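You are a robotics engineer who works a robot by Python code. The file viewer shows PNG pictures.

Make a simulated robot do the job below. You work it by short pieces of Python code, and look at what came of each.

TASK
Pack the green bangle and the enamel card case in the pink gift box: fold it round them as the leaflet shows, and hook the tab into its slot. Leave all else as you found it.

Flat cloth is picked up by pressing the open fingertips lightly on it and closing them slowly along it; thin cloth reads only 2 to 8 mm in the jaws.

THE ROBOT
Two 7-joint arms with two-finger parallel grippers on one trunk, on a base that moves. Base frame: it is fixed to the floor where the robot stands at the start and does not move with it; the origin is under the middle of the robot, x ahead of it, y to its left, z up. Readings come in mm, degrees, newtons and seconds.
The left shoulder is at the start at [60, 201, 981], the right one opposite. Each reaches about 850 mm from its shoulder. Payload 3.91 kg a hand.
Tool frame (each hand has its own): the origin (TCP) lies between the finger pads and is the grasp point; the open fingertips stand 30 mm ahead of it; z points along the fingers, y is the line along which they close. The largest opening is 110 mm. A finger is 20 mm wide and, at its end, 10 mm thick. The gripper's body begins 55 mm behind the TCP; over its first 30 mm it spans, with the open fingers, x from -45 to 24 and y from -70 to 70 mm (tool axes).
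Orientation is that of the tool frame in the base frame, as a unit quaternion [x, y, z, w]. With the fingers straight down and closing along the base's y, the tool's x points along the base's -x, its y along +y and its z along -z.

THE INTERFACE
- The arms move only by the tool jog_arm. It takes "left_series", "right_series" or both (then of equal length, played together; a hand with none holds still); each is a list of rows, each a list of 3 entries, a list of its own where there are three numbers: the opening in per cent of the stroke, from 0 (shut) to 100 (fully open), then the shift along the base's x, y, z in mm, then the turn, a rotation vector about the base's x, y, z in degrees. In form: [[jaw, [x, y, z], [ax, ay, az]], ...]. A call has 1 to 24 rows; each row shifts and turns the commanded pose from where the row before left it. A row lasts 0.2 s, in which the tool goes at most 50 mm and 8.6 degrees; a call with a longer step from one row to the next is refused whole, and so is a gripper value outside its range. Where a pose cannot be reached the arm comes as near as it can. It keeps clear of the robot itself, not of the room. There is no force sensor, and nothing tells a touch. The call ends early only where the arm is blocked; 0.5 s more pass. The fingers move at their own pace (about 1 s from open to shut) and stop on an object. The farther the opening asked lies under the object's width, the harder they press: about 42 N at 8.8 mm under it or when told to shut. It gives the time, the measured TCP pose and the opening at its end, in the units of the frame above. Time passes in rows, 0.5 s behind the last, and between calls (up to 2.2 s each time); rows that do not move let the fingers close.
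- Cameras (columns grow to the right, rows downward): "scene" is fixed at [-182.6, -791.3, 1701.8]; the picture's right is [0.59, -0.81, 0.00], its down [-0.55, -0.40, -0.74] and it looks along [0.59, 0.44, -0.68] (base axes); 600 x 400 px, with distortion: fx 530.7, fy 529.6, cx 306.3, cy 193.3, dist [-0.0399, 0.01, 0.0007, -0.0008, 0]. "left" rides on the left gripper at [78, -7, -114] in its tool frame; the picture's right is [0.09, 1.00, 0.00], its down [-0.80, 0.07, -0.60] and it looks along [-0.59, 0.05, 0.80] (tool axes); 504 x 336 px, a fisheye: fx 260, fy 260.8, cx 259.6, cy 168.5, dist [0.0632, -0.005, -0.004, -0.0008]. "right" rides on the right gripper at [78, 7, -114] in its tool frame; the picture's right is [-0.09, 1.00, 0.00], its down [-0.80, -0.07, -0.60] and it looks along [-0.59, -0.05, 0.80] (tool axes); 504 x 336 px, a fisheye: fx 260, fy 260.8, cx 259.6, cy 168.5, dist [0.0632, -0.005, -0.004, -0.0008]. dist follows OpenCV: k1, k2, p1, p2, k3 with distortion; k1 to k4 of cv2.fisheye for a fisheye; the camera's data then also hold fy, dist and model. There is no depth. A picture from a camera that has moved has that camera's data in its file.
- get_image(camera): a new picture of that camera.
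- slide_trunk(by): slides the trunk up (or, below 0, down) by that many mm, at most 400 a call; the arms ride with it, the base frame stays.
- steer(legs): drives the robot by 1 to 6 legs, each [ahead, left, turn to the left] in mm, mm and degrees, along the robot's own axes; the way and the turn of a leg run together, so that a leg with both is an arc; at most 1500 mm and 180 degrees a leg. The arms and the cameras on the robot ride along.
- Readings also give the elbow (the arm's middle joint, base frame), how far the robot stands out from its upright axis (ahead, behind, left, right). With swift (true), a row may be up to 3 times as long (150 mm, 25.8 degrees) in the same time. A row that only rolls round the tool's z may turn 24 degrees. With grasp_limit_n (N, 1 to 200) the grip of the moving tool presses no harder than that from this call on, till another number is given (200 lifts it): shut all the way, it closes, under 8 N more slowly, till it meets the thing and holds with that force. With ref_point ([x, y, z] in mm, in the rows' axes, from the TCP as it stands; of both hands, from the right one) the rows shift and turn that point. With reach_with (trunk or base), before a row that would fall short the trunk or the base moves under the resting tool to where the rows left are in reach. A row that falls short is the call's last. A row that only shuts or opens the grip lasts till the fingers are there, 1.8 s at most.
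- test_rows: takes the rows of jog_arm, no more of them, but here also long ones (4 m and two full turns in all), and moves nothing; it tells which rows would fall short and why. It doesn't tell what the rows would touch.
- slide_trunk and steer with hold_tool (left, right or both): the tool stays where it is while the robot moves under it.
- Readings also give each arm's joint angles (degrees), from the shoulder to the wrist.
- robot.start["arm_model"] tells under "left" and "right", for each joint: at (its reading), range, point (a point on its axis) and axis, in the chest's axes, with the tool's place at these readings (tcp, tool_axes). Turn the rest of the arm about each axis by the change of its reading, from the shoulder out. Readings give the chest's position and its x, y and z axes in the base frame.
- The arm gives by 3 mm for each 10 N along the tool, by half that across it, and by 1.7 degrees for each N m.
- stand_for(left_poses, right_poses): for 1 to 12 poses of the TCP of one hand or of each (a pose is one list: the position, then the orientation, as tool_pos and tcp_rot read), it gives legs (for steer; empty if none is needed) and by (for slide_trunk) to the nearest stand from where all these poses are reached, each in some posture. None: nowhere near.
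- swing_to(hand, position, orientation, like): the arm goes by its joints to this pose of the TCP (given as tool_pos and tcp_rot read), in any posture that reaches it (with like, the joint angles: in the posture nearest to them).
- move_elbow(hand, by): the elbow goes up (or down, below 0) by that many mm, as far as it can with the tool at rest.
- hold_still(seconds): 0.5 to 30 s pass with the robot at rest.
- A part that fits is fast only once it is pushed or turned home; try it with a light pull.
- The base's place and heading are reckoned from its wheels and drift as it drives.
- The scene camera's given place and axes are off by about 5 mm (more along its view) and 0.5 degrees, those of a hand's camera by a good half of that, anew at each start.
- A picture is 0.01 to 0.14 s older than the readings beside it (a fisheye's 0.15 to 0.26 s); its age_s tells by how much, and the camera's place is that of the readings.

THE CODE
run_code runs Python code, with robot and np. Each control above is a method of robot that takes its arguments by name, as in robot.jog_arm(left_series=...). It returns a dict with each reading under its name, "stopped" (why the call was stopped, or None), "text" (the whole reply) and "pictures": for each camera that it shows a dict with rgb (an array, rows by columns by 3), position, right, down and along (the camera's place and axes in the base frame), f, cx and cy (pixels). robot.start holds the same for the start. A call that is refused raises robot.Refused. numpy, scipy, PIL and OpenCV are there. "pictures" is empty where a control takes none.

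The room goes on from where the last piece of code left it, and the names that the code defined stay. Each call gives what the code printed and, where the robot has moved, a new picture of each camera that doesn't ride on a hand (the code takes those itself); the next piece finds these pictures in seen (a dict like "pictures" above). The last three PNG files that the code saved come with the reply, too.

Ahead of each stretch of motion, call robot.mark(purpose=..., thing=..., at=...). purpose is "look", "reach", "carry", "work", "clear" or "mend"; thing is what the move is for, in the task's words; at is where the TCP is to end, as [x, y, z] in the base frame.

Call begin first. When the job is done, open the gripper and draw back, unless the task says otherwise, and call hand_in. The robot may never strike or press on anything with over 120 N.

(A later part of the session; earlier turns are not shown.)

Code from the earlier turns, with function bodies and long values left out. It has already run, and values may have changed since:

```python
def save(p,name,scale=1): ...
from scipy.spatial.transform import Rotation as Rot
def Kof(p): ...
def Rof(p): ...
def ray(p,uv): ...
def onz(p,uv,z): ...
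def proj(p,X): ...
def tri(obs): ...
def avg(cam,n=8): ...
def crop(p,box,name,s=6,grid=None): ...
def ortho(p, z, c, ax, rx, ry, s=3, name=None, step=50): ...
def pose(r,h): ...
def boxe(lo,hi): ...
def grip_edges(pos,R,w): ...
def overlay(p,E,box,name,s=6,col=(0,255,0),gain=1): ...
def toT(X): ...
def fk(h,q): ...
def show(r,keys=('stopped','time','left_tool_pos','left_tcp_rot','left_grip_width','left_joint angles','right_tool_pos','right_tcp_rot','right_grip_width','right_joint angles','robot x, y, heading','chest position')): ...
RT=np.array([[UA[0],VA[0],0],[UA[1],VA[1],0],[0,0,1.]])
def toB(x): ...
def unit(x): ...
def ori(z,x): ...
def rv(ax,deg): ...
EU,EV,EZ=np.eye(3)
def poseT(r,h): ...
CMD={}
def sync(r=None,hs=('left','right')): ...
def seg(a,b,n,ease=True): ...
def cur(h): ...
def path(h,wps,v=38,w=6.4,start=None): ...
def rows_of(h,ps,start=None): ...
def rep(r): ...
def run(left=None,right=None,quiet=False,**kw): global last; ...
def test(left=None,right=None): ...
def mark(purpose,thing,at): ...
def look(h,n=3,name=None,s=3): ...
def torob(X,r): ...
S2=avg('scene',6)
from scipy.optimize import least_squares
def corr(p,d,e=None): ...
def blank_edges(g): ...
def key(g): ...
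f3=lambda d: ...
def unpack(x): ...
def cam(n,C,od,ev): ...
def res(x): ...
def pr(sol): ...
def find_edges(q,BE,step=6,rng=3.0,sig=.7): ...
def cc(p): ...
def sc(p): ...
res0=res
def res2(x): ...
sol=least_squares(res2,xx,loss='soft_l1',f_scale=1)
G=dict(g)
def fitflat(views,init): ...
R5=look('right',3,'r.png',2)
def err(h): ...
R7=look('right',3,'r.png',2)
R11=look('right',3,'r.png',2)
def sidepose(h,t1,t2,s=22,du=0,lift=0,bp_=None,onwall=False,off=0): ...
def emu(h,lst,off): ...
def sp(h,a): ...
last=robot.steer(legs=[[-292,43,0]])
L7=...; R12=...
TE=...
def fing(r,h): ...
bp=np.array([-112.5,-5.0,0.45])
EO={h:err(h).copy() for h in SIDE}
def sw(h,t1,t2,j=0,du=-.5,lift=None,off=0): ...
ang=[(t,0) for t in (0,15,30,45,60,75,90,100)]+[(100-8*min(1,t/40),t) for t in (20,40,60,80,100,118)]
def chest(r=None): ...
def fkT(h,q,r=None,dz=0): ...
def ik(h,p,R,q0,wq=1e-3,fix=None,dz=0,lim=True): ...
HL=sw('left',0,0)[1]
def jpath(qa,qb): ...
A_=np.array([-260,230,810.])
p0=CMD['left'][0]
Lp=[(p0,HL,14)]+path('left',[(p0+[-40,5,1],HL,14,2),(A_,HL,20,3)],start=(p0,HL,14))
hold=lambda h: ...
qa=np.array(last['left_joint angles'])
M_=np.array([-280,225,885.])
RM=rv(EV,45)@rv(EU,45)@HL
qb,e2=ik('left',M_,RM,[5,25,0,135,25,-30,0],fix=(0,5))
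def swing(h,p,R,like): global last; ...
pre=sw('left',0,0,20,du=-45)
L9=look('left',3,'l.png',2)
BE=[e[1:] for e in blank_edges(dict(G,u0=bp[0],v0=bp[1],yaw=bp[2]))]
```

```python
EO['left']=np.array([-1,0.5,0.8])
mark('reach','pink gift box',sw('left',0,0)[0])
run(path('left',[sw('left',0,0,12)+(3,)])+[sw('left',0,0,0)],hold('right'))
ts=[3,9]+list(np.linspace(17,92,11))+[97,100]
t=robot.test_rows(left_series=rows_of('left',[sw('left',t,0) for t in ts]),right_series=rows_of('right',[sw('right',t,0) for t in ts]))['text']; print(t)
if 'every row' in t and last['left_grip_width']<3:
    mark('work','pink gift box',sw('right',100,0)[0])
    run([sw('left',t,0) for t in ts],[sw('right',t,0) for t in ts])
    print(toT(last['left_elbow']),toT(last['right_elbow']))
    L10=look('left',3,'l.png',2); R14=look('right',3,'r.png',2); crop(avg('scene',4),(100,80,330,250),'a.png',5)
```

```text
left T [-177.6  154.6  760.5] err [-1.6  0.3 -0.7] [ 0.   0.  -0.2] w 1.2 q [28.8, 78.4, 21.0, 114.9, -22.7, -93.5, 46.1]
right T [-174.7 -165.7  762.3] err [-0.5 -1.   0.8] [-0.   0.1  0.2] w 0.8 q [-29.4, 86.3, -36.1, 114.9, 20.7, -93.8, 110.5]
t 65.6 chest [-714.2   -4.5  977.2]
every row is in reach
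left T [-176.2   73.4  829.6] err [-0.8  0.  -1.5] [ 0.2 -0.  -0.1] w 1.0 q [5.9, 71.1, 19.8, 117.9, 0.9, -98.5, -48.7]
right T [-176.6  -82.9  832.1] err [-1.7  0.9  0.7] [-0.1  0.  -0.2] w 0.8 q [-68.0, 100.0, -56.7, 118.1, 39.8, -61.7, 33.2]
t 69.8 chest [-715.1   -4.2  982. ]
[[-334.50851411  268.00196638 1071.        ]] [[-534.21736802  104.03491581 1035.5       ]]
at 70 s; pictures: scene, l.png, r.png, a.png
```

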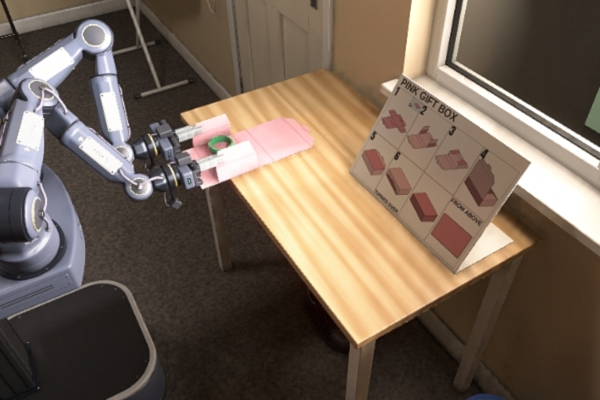

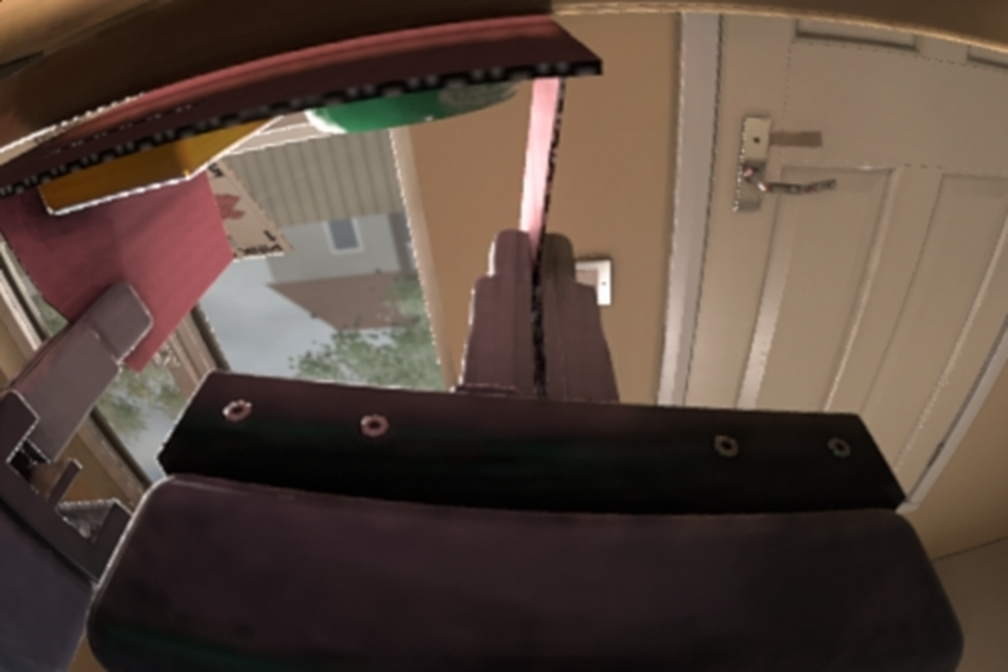

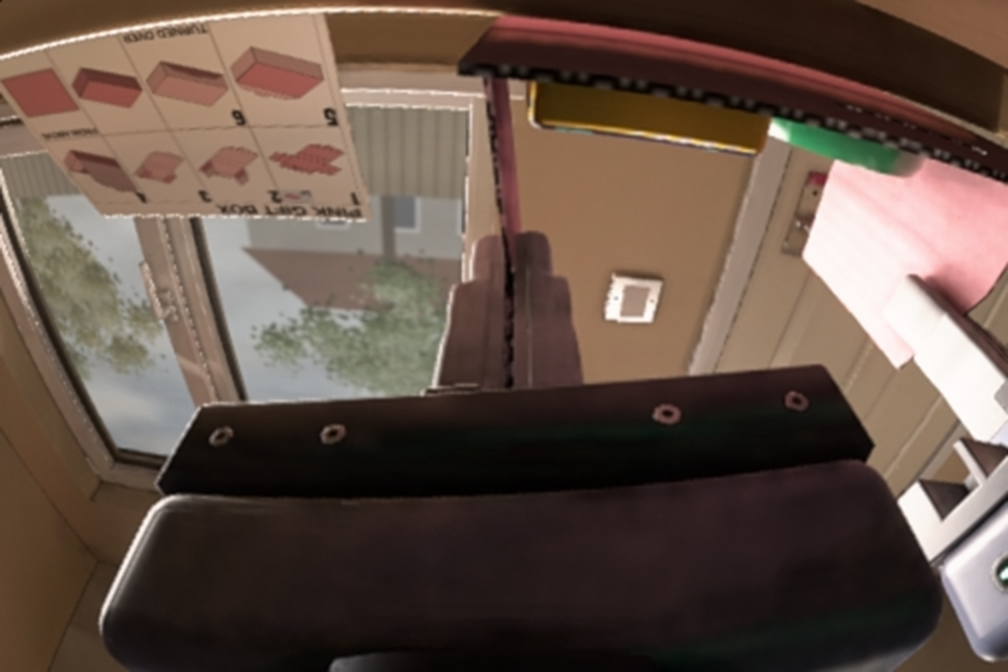

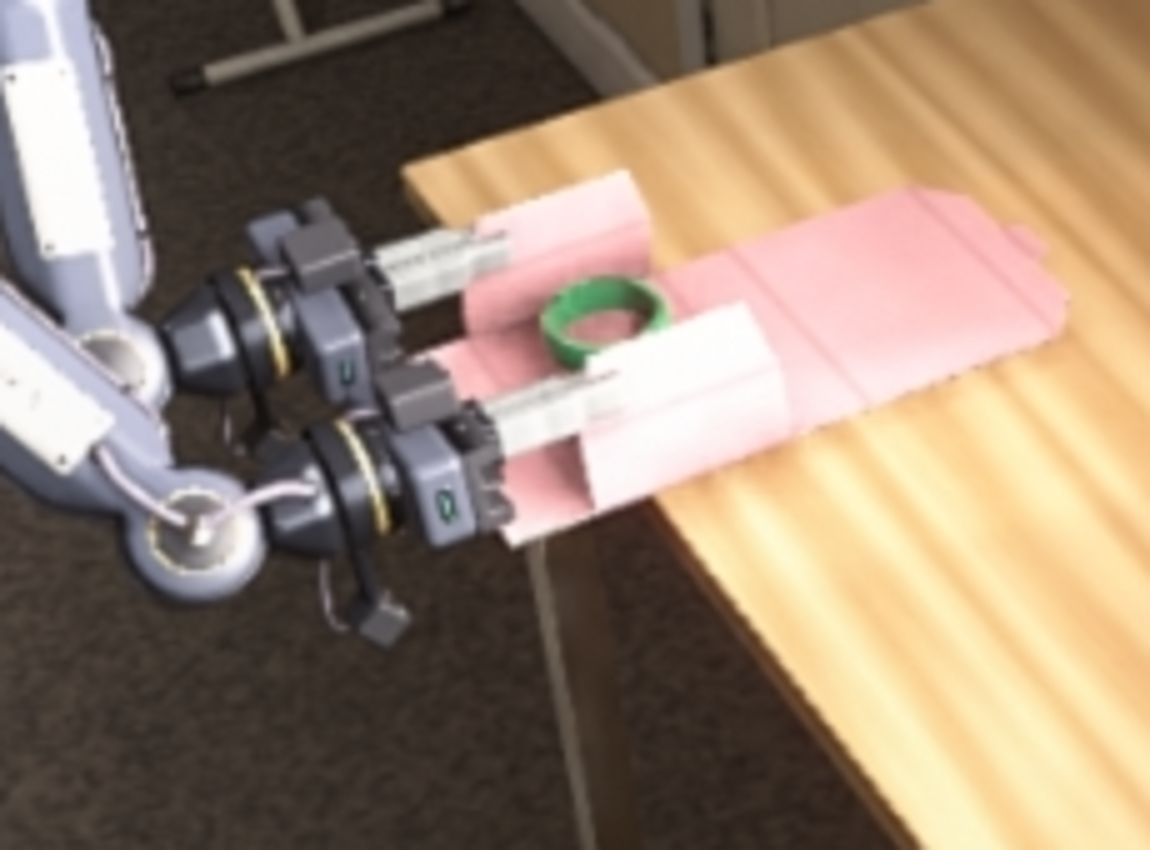

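```python
q=np.array(last['right_joint angles'])
for q1 in (-68,-55,-45,-35,-25,-15):
    q,e=ik('right',*poseT(last,'right'),q,fix=(0,q1)); print(q.round(),fkT('right',q)[2][3].round())
mark('work','pink gift box',CMD['right'][0])
last=robot.move_elbow(hand='right',by=75); rep(last); print(last['text'][:300]); print(toT(last['left_elbow']),toT(last['right_elbow']))
t2s=[3,9]+list(np.linspace(17,110,13))+[115,118]
A2=[(100-7*min(1,t/40),t) for t in t2s]
test([sw('left',*a) for a in A2],[sw('right',*a) for a in A2])
```

```text
[-68. 101. -57. 118.  40. -61.  34.] [-532.  106. 1029.]
[-55.  85. -43. 118.  35. -75.  15.] [-463.   44. 1105.]
[-45.  77. -33. 118.  30. -82.   3.] [-423.  -11. 1133.]
[-35.  72. -23. 118.  25. -88.  -7.] [-393.  -67. 1143.]
[-25.  69. -13. 118.  20. -92. -17.] [-370. -121. 1142.]
[-15.  68.  -2. 118.  14. -95. -27.] [-354. -172. 1130.]
left T [-175.4   72.9  830.6] err [ 0.  -0.5 -0.5] [ 0.1  0.1 -0. ] w 1.0 q [5.8, 70.6, 20.1, 118.2, 1.3, -98.3, -48.9]
right T [-176.6  -83.5  831.7] err [-1.8  0.4  0.3] [-0.   0.  -0.3] w 0.8 q [-54.1, 82.8, -41.9, 118.5, 34.6, -75.9, 13.1]
t 70.8 chest [-714.2   -4.2  978.7]
time: 70.8
left_tool_pos: [612.0, 197.6, 830.6]
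left_tcp_rot: [0.199, 0.679, -0.077, 0.702]
left_grip_width: 1.0
left_joint angles: [5.8, 70.6, 20.1, 118.2, 1.3, -98.3, -48.9]
left_elbow: [537.1, 438.8, 1073.4]
right_tool_pos: [549.8, 54.2, 831.7]
right_tcp_rot: [0.079, 0.703, -0.2, 0.678]
right_gri
[[-338.60044825  265.61322717 1073.4       ]] [[-459.68898031   31.59701533 1109.5       ]]
every row is in reach
at 71 s; pictures: scene
```

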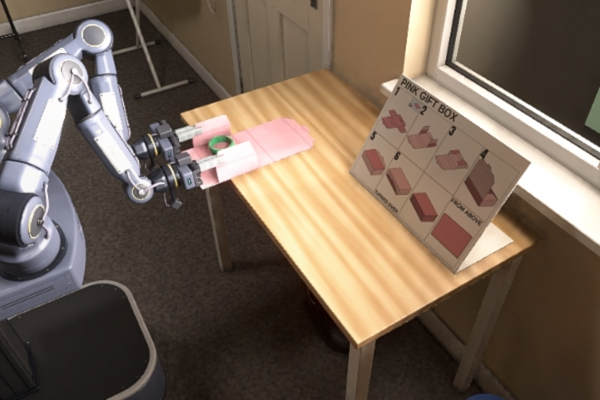

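```python
last=robot.move_elbow(hand='right',by=45); print(toT(last['left_elbow']),toT(last['right_elbow']),last['right_joint angles'])
t=robot.test_rows(left_series=rows_of('left',[sw('left',*a) for a in A2]),right_series=rows_of('right',[sw('right',*a) for a in A2]))['text']; print(t)
if 'every row' in t:
    mark('work','pink gift box',sw('right',*A2[-1])[0])
    run([sw('left',*a) for a in A2],[sw('right',*a) for a in A2])
    print(toT(last['left_elbow']),toT(last['right_elbow']))
    L11=look('left',3,'l.png',2); R15=look('right',3,'r.png',2); crop(avg('scene',4),(100,80,330,250),'a.png',5)
```

```text
[[-338.60044825  265.61322717 1073.4       ]] [[-405.19451056  -47.38933011 1143.4       ]] [-39.4, 72.8, -26.7, 118.6, 27.5, -85.7, -3.3]
every row is in reach
left T [-175.9   63.7  798. ] err [-0.5 -0.3 -0.8] [-0.3  0.  -0.2] w 1.4 q [-1.4, 74.7, 11.8, 114.2, 4.8, -99.9, -151.5]
right T [-175.6  -74.3  800.7] err [-0.7  0.1  1.6] [ 1.4 -0.2 -0. ] w 0.8 q [-63.7, 98.5, -50.1, 114.8, 42.9, -66.7, -83.6]
t 77.4 chest [-714.2   -5.1  977.7]
[[-333.20393905  216.30179149 1061.9       ]] [[-509.90247345   87.95741904 1032.3       ]]
at 77 s; pictures: scene, l.png, r.png, a.png
```

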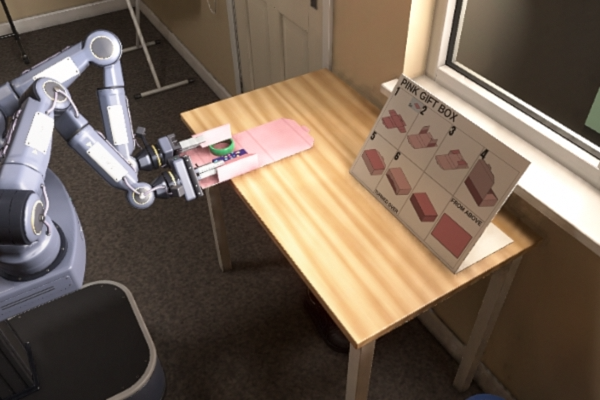

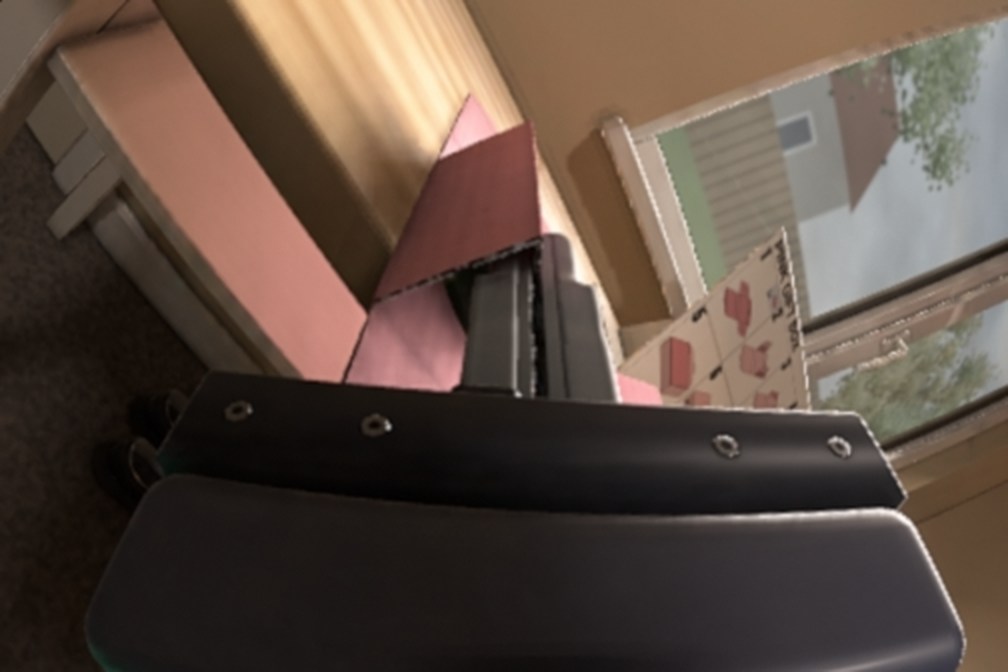

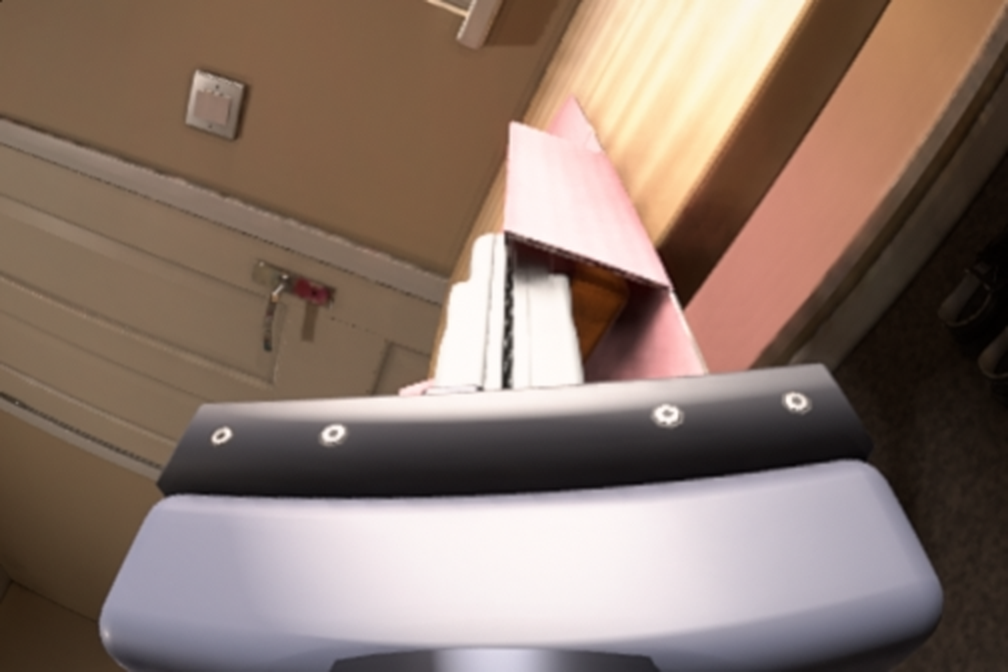

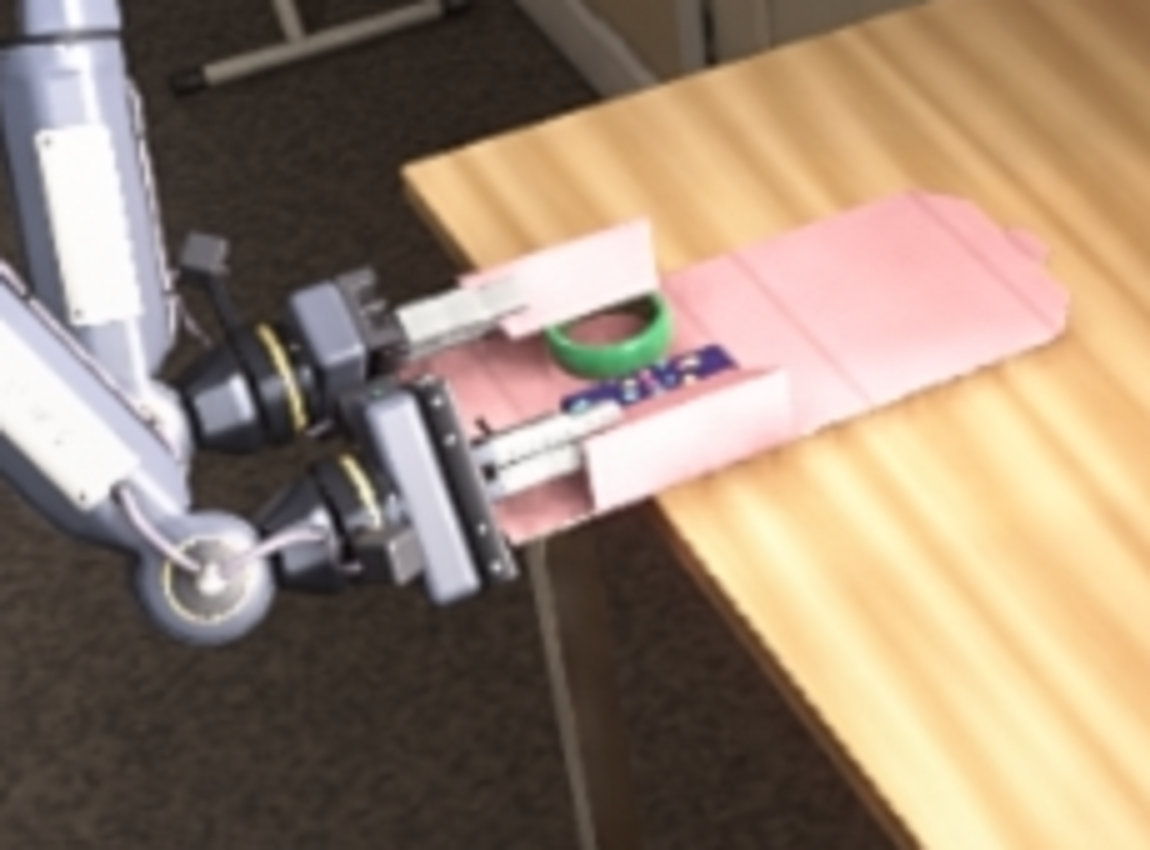

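```python
B2=[(92,112),(91,105),(90,98),(89,92),(88,88)]
mark('clear','pink gift box',sw('right',88,88)[0])
run([sw('left',*a) for a in B2]+[sw('left',88,88,16)],[sw('right',*a) for a in B2]+[sw('right',88,88,16)])
L12=look('left',3,'l.png',2); R16=look('right',3,'r.png',2); crop(avg('scene',4),(100,80,330,250),'a.png',5)
```

```text
left T [-175.9   65.7  811. ] err [-0.6  0.7 -0.7] [ 0.1  0.  -0.1] w 17.5 q [8.5, 75.7, 22.5, 115.7, -2.3, -99.6, -128.4]
right T [-177.4  -76.2  813.2] err [-2.5 -0.7  1.2] [-0.  -0.3 -0.1] w 17.6 q [-57.2, 89.5, -43.8, 116.0, 39.0, -73.7, -59.0]
t 79.1 chest [-714.3   -5.   977.6]
at 79 s; pictures: scene, l.png, r.png, a.png
```

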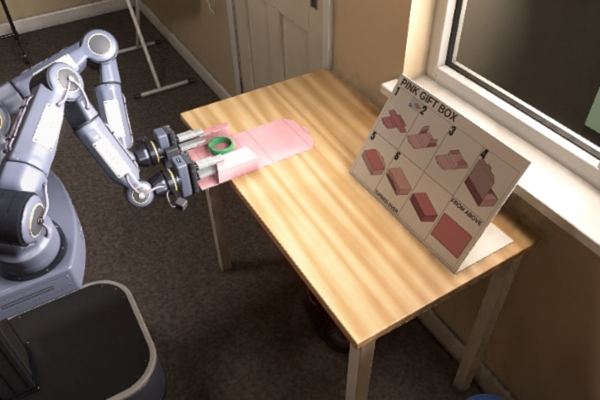

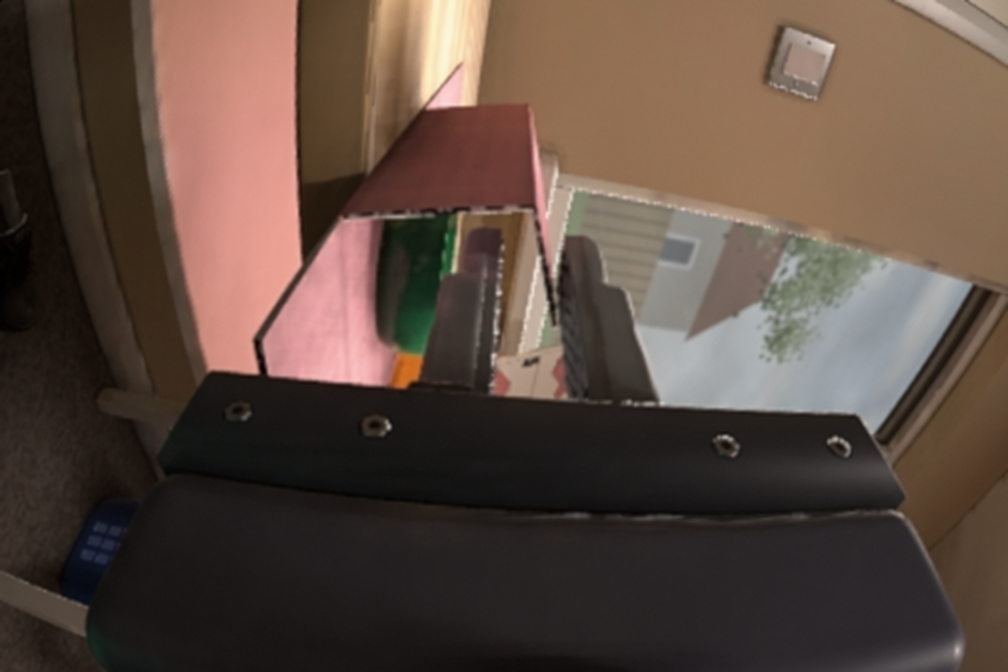

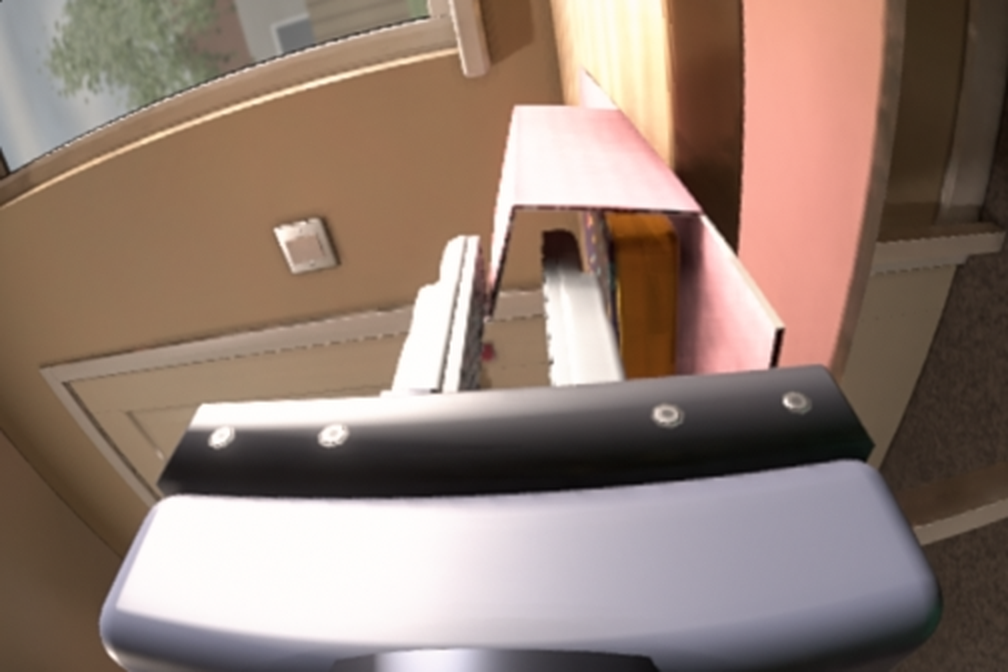

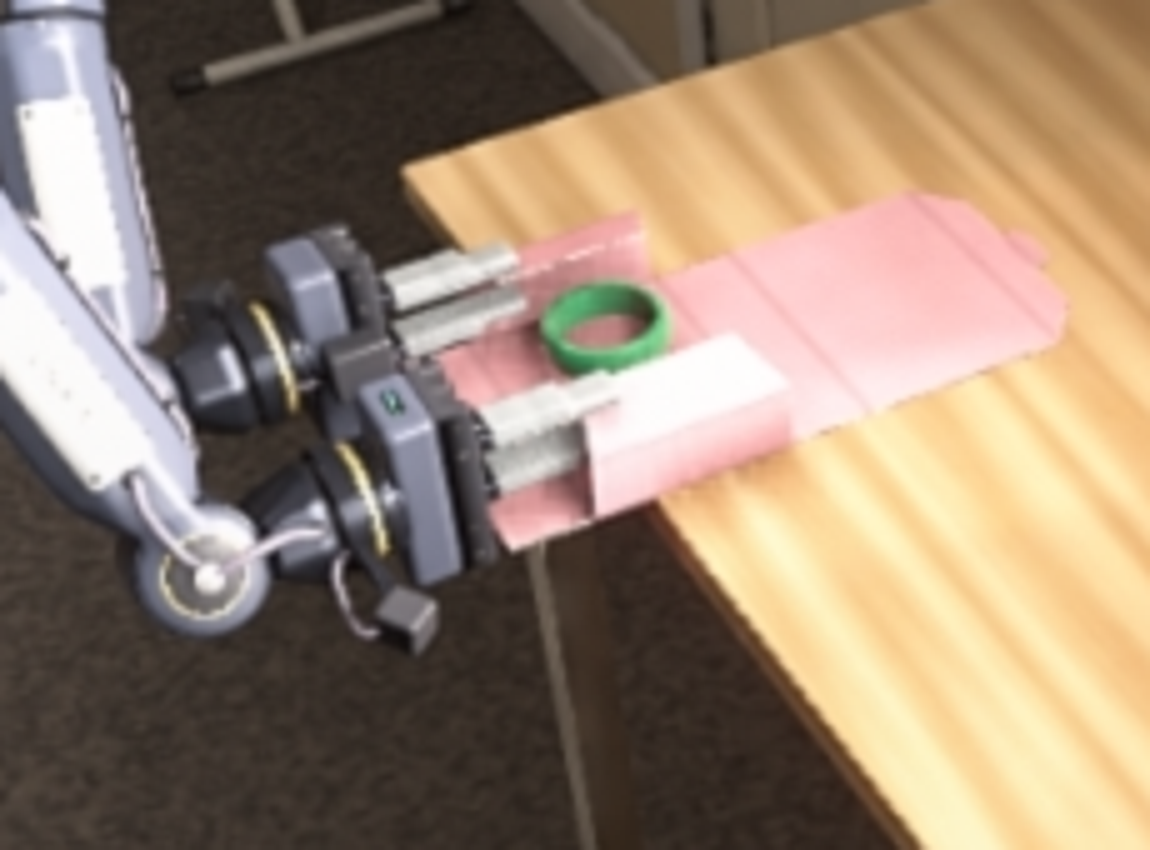

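```python
def up(h,dz,j): p,R,_=cur(h); return (p+[0,0,dz],R,j)
run(path('left',[up('left',15,42)+(3,)]),path('right',[up('right',15,42)+(3,)]))
L13=look('left',3,'l.png',2); R17=look('right',3,'r.png',2); S5=avg('scene',4); crop(S5,(100,80,330,250),'a.png',5)
```

```text
left T [-175.6   64.8  826.2] err [-0.2 -0.2 -0.5] [ 0.1  0.  -0.1] w 46.4 q [8.8, 73.3, 24.5, 117.3, -1.0, -98.8, -129.7]
right T [-177.3  -75.3  826.7] err [-2.4  0.2 -0.3] [-0.1 -0.1  0.3] w 45.7 q [-58.3, 86.9, -45.1, 117.9, 37.0, -72.8, -58.9]
t 80.1 chest [-715.2   -5.4  976. ]
at 80 s; pictures: scene, l.png, r.png, a.png
```

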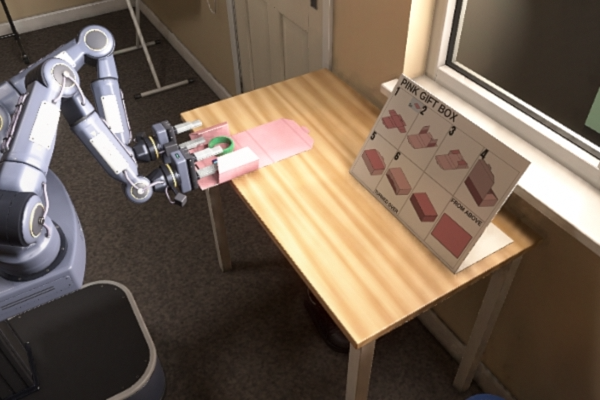

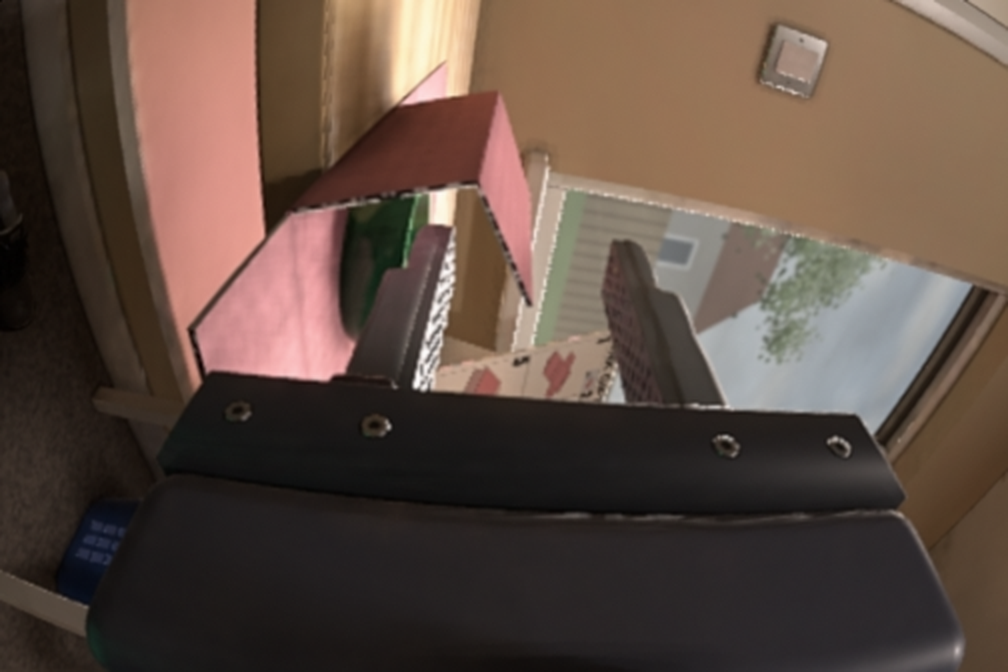

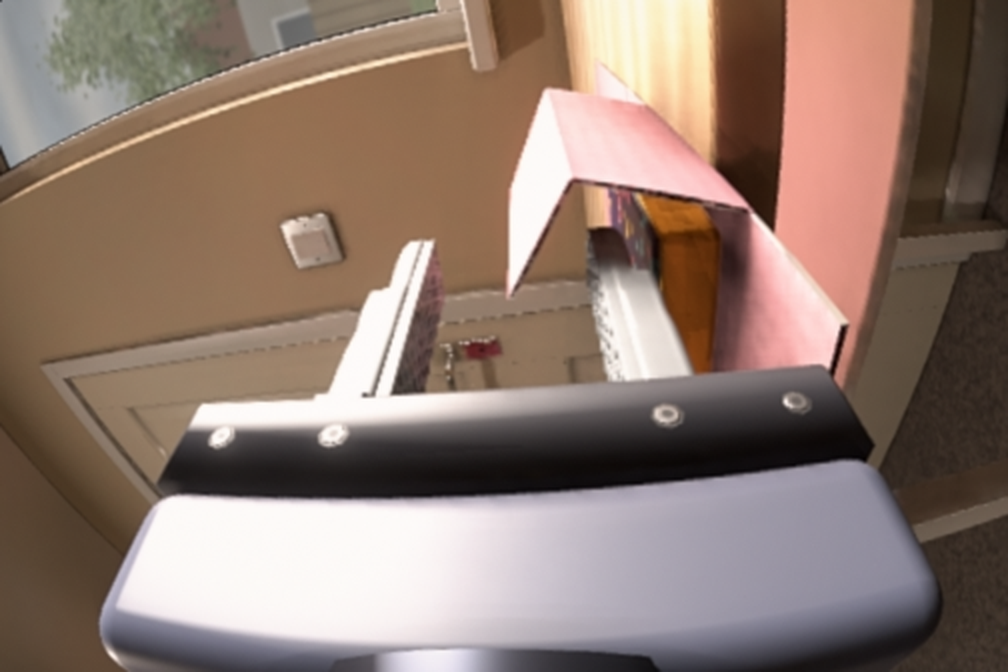

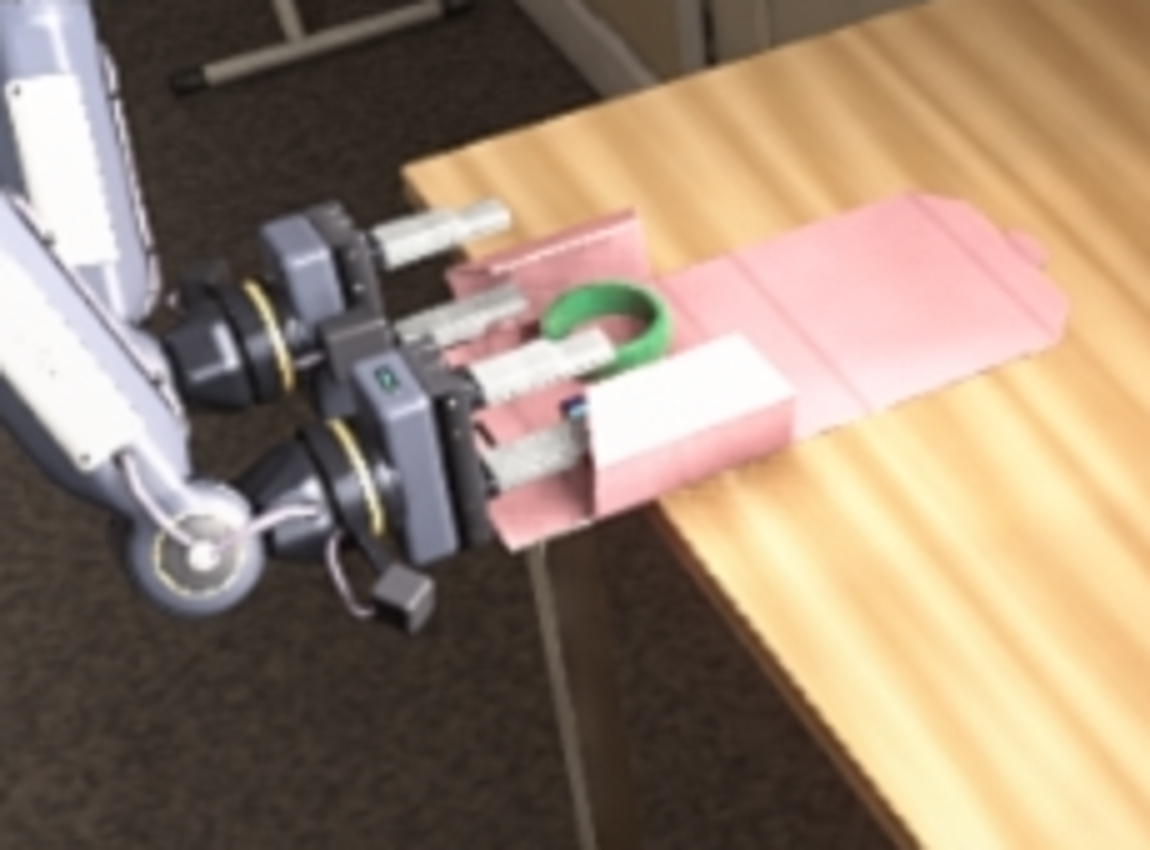

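```python
def onplane(p,uv,p0,n):
    d=ray(p,uv)@RT; o=toT(p['position'])[0]; t=((np.array(p0,float)-o)@n)/(d@n); return o+d*t[:,None]
def ang2(a,b,sg): d=b-a; return np.degrees(np.arctan2(d[2],sg*d[1]))
for q,px,sg in ((cc(L13),[(293,212),(478,186),(530,305)],1),(cc(R17),[(750,208),(573,180),(510,297)],-1)):
    px=np.array(px)/2-.25
    a=onplane(q,px[:2],(-172,0,0),EU); b=onplane(q,px[2:],(-158,0,0),EU)[0]
    print(a.round(1),b.round(1),'wall',ang2(a[0],a[1],sg).round(1),np.linalg.norm(a[1]-a[0]).round(1),'flap',ang2(a[1],b,sg).round(1),np.linalg.norm((b-a[1])[1:]).round(1))
crop(R17,(240,20,440,200),'a.png',7)
```

```text
[[-172.    83.6  764.9]
 [-172.    95.8  810.8]] [-158.    56.2  830.1] wall 75.1 47.5 flap 154.1 44.1
[[-172.   -93.3  760.9]
 [-172.  -106.2  807.2]] [-158.   -66.   829.5] wall 74.4 48.1 flap 151.0 46.0
at 80 s; pictures: a.png
```

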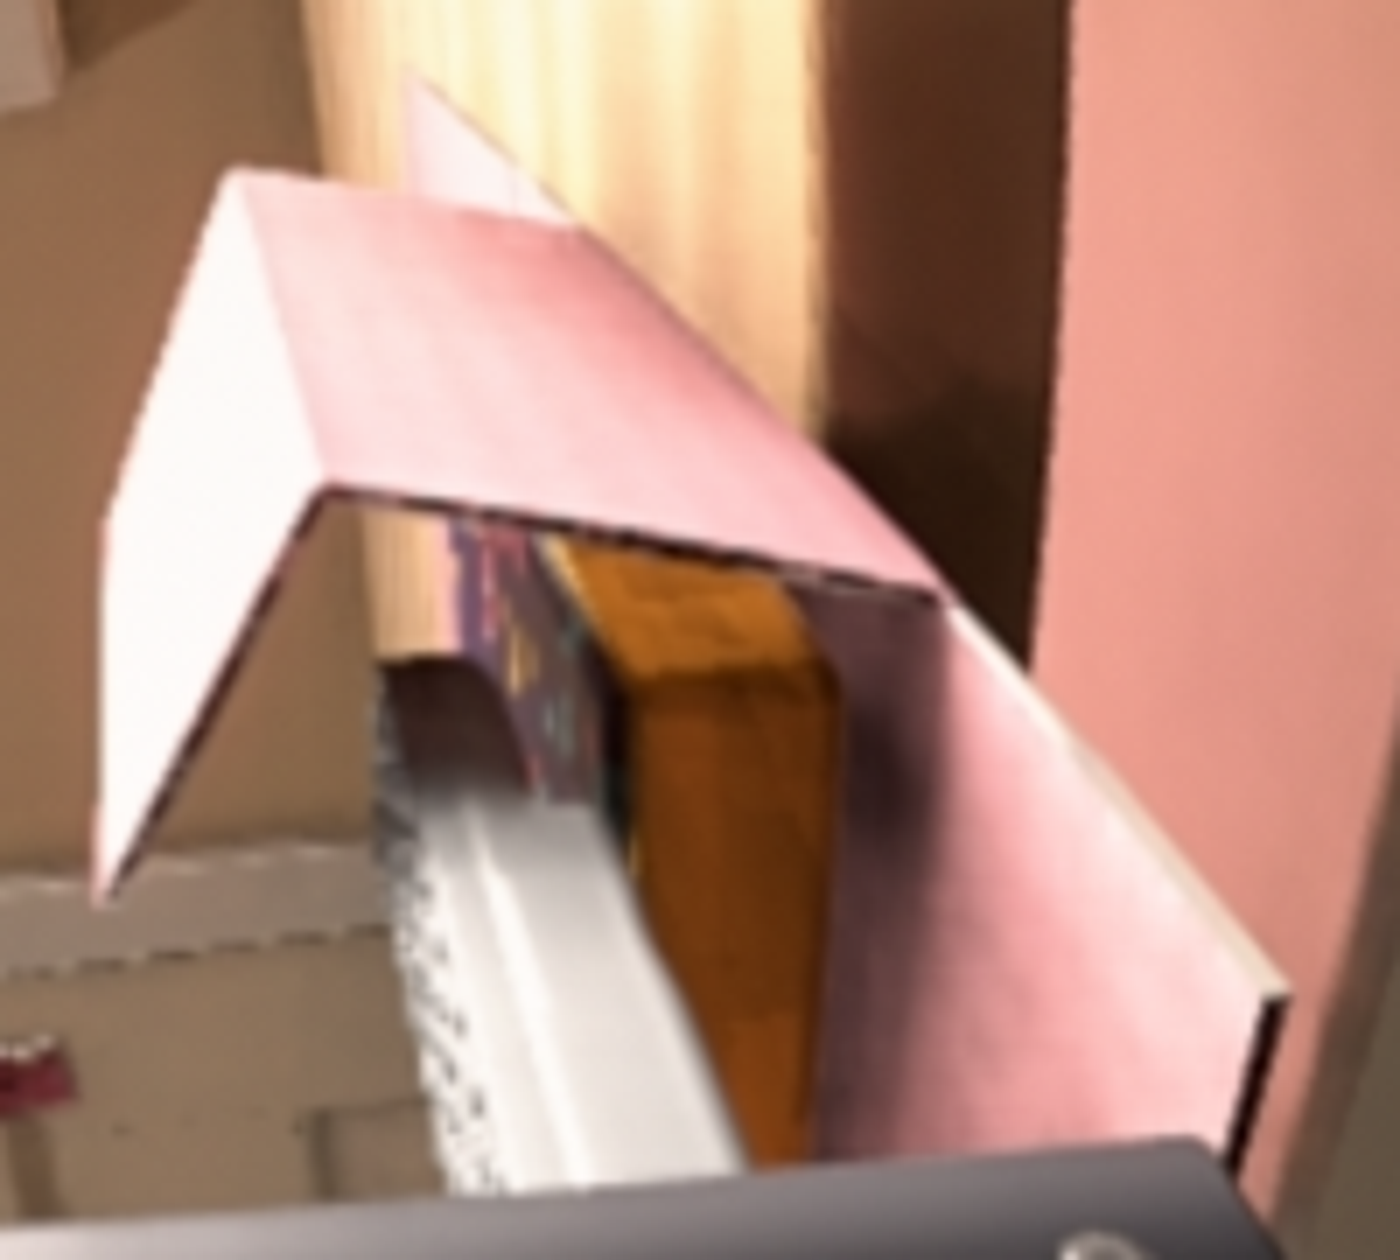

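```python
crop(L13,(80,20,280,200),'a.png',7)
```

```text
at 80 s; pictures: a.png
```

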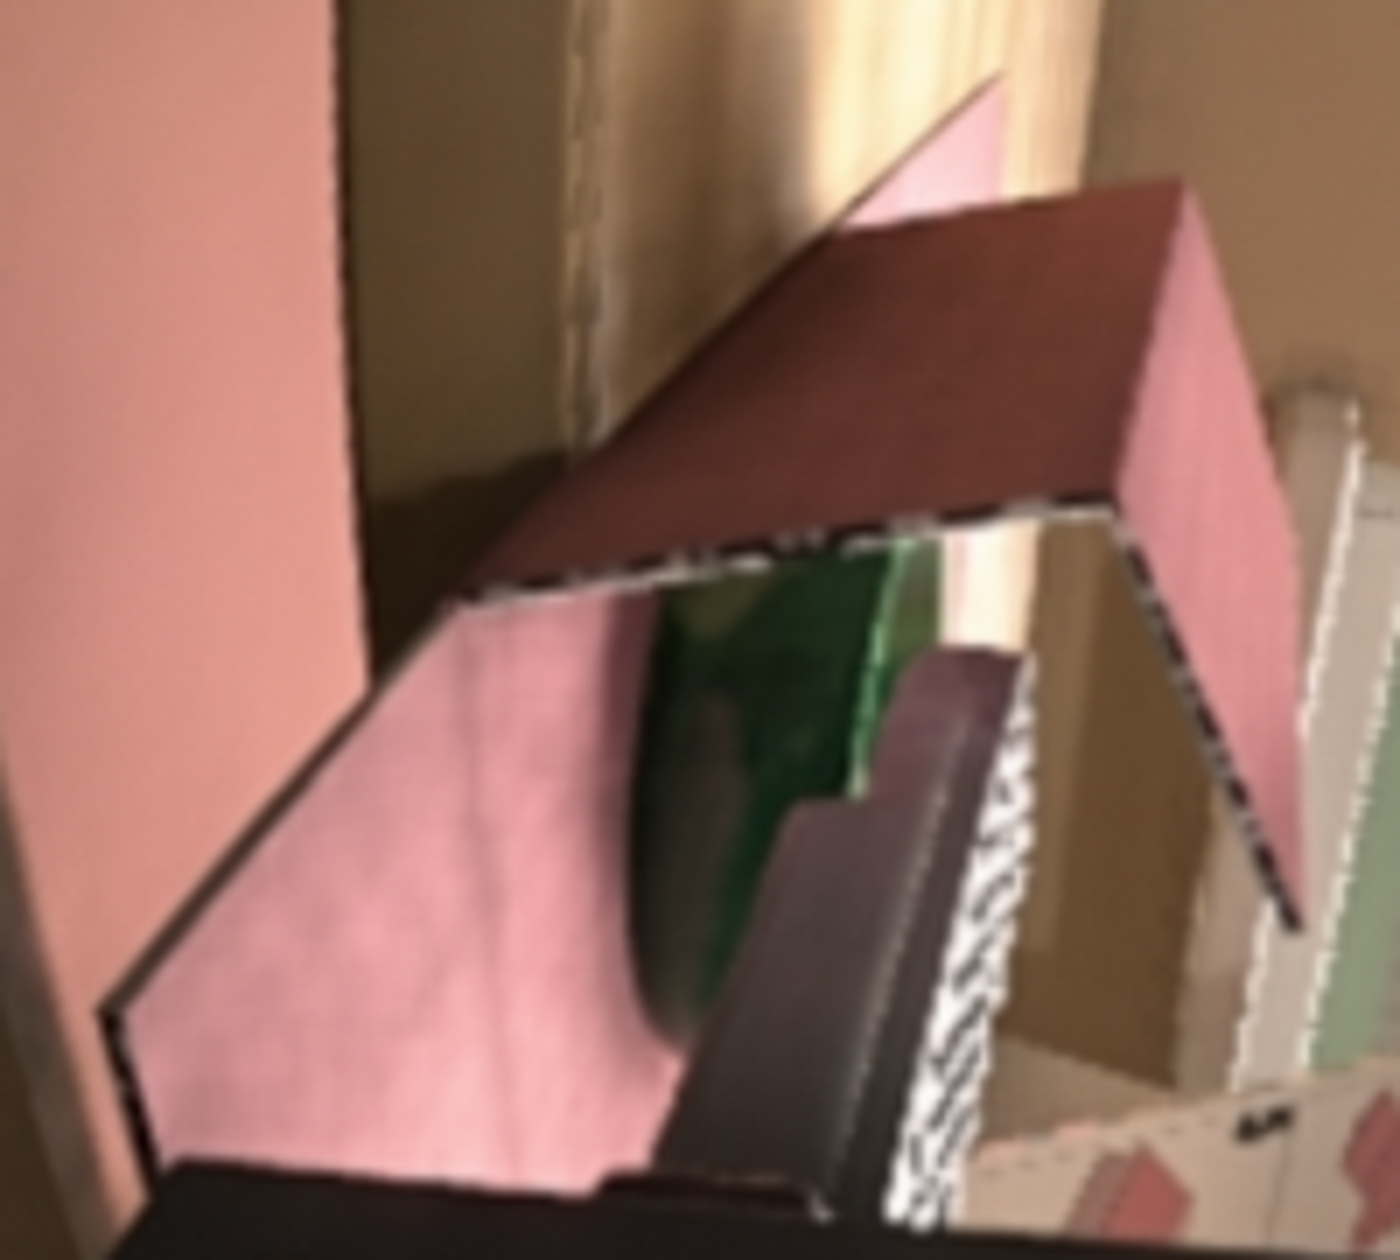

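```python
c7=lambda o,x,y,s:np.array([o[0]+x/s-.5,o[1]+y/s-.5])
X2=[(L7,'left',0,dict(fl=c7((240,0),402,150,9),ffl=c7((240,0),213,1178,9))),
    (R12,'right',0,dict(fr=c7((210,0),270,150,9),ffr=c7((210,0),437,1178,9))),
    (L9,'left',0,dict(fl=c7((200,0),590,134,7),ffl=c7((200,0),431,961,7))),
    (L13,'left',1,dict(fl=c7((80,20),122,1017,7),bfl=c7((80,20),465,603,7),bbl=c7((80,20),835,233,7),ll=c7((80,20),1003,72,7))),
    (R17,'right',1,dict(fr=c7((240,20),1265,995,7),bfr=c7((240,20),940,602,7),bbr=c7((240,20),578,228,7),lr=c7((240,20),410,72,7)))]
RV=[R5,R7,R11]; bpo=[-111,-4.9,.48]
ED2=[[ (e) for e in find_edges(cc(q),blank_edges(dict(G,u0=bpo[0],v0=bpo[1],yaw=bpo[2])),step=12,rng=3)] for q in RV]
n0=len(sol.x)
def res3(x):
    y=x[n0:]; g,C_,od,fx,fz,ev=unpack(x[:n0]); o=[res0(x[:n0]),[(g['z']-762.7)/1.]]
    for i,(p,h,k,d) in enumerate(X2):
        K=key(dict(g,u0=y[3*k],v0=y[3*k+1],yaw=y[3*k+2])); e=y[9+6*i:15+6*i]
        o+=[(proj(corr(p,C_[h],e),[K[n] for n in d])-np.array(list(d.values()))).ravel()/.6,e/[.5,.5,.5,.1,.1,.1]]
    BE=blank_edges(dict(g,u0=y[6],v0=y[7],yaw=y[8]))
    for j,(q,ed) in enumerate(zip(RV,ED2)):
        e=y[39+6*j:45+6*j]; qq=corr(q,C_['right'],e); o.append(e/[.5,.5,.5,.1,.1,.1])
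        for i,ts_,uv,nn in ed: o.append(((proj(qq,BE[i][1]+ts_[:,None]*(BE[i][2]-BE[i][1]))-uv)*nn).sum(1)/1.)
    o.append((y[0:3]-y[6:9])/[4,4,.4]); o.append((y[3:6]-y[0:3])/[2,3,.7])
    return np.concatenate(o)
x3=np.r_[sol.x,bpo,bpo,bpo,np.zeros(48)]
sol3=least_squares(res3,x3,loss='soft_l1',f_scale=1.5,max_nfev=25)
g,C3,od3,fx,fz,ev=unpack(sol3.x[:n0]); print({k:round(v,1) for k,v in g.items()}); print({k:v.round(2) for k,v in C3.items()},od3,fx,fz,sol3.cost); y=sol3.x[n0:]; print(y[:9].round(2)); print(y[9:].reshape(-1,6).round(2))
```

```text
{'u0': -4.7, 'v0': -5.2, 'yaw': 0.2, 'z': 762.3, 'a': 91.1, 'b': 61.1, 'bs': 59.6, 'w': 91.1, 'hs': 46.8, 'fs': 45.3, 'tp': 14.1, 'hb': 49.2, 'll': 124.0, 'lt': 26.4, 'ch': 30.2, 'tl': 14.3, 'tw0': 21.7, 'tw1': 16.2, 'hf': 48.2, 's0': 19.1, 's1': 19.2, 'sw': 20.4}
{'left': array([-2.96,  0.26,  1.2 ,  0.32,  0.04,  0.21]), 'right': array([ 1.64,  2.06, -2.77,  0.06, -0.3 ,  0.01]), 'scene': array([-0.92, -3.19, -5.25, -0.02,  0.17, -0.56])} [6.55308498 1.24251051 0.14601418] 9.546716497867255 29.00111484410765 95.5655454117889
[-114.09   -4.7     0.35 -115.66   -4.32    0.13 -111.63   -5.08    0.36]
[[-0.22  0.05  0.55 -0.01 -0.04  0.04]
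 [ 0.03  0.25 -0.    0.01  0.    0.01]
 [ 0.13 -0.29  0.31 -0.02  0.   -0.05]
 [-0.06  0.41 -2.51  0.06  0.04 -0.02]
 [ 0.14 -0.48 -0.19 -0.01  0.02 -0.03]
 [-0.08 -0.35 -0.22 -0.05  0.03 -0.01]
 [-0.    0.33  0.5   0.03 -0.02  0.03]
 [ 0.05  0.04  0.42  0.04 -0.03 -0.02]]
at 80 s; pictures: none, as the robot has not moved
```

```python
C=C3; G.update({k:g[k] for k in 'a b bs w hs fs tp hb ll lt ch tl hf'.split()}); G['z']=762.3
SC=corr(S2,C['scene']); Ro=rv(EZ,od3[2]); c=np.array([331,188,0]); SC['position']=c+Ro@(SC['position']-c)+[od3[0],od3[1],0]+RT@[-2.5,.4,0]; SC['right'],SC['down'],SC['along']=Rof(SC)@Ro.T
bp=np.array([-115.3,-4.4,.2]); ZC=761.7; UE=-141
EO['right']=np.array([-1.3,0,.7]); EO['left']=np.array([-.5,0,-.3])
def frontpose(t,j=0,s=61,b=None,lift=0):
    u0,v0,yaw=bp if b is None else b; Ry=rv(EZ,yaw+1e-9); d=np.array([-np.cos(np.radians(t)),0,np.sin(np.radians(t))])
    return (Ry@(np.array([-G['b'],0,ZC+lift])+s*d)+[u0,v0,0]-EO['right'],Ry@ori(-d,-EV),j)
def rollL(D): # left tool along +u, camera opposite to direction D (0 = +v, 90 = up)
    return ori(EU,-np.array([0,np.cos(np.radians(D)),np.sin(np.radians(D))]))
pR,RR,_=cur('right'); pL,RL,_=cur('left')
Rp=path('right',[(pR+[-55,0,0],RR,36,3),((-275,-15,790),frontpose(0)[1],25,3),frontpose(0,20,s=92)+(2,),frontpose(0,10)+(3,)])+[frontpose(0,0)]
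Lp=path('left',[(pL+[-55,2,0],RL,36,3),((-262,215,815),rollL(125),25,8)]); Lp+=[Lp[-1]]*(len(Rp)-len(Lp))
print(len(Rp),len(Lp))
fs_=[frontpose(t) for t in (30,60,90,118,88)]+[frontpose(88,b=(bp[0]+15*s,bp[1]+34*s,90*s)) for s in (.33,.66,1)]
ls_=[(np.array([-262,277,775.]),rollL(D),25) for D in (90,45,0,0,0,0,0,0)]
t=robot.test_rows(left_series=rows_of('left',Lp+ls_),right_series=rows_of('right',Rp+fs_))['text']; print(t)
if 'every row' in t:
    mark('reach','pink gift box',frontpose(0)[0]); run(Lp,Rp)
    print(toT(last['left_elbow']),toT(last['right_elbow']))
    R18=look('right',3,'r.png',2); L14=look('left',3,'l.png',2); crop(avg('scene',4),(100,80,330,250),'a.png',5)
```

```text
12 12
every row is in reach
left T [-262.6  215.3  814.1] err [-0.6  0.3 -0.9] [ 0.1  0.1 -0.1] w 27.3 q [41.8, 66.9, 18.7, 135.3, -32.8, -98.1, -81.0]
right T [-238.1   -4.2  761.9] err [-2.   0.7  0.9] [-0.2  0.  -0.1] w 0.8 q [-66.8, 96.7, -31.3, 112.3, 56.8, -75.2, -70.0]
t 83.6 chest [-713.6   -3.4  977.5]
[[-423.27486129  437.70908353 1028.8       ]] [[-523.9724775    97.30273798 1047.7       ]]
at 84 s; pictures: scene, r.png, l.png, a.png
```

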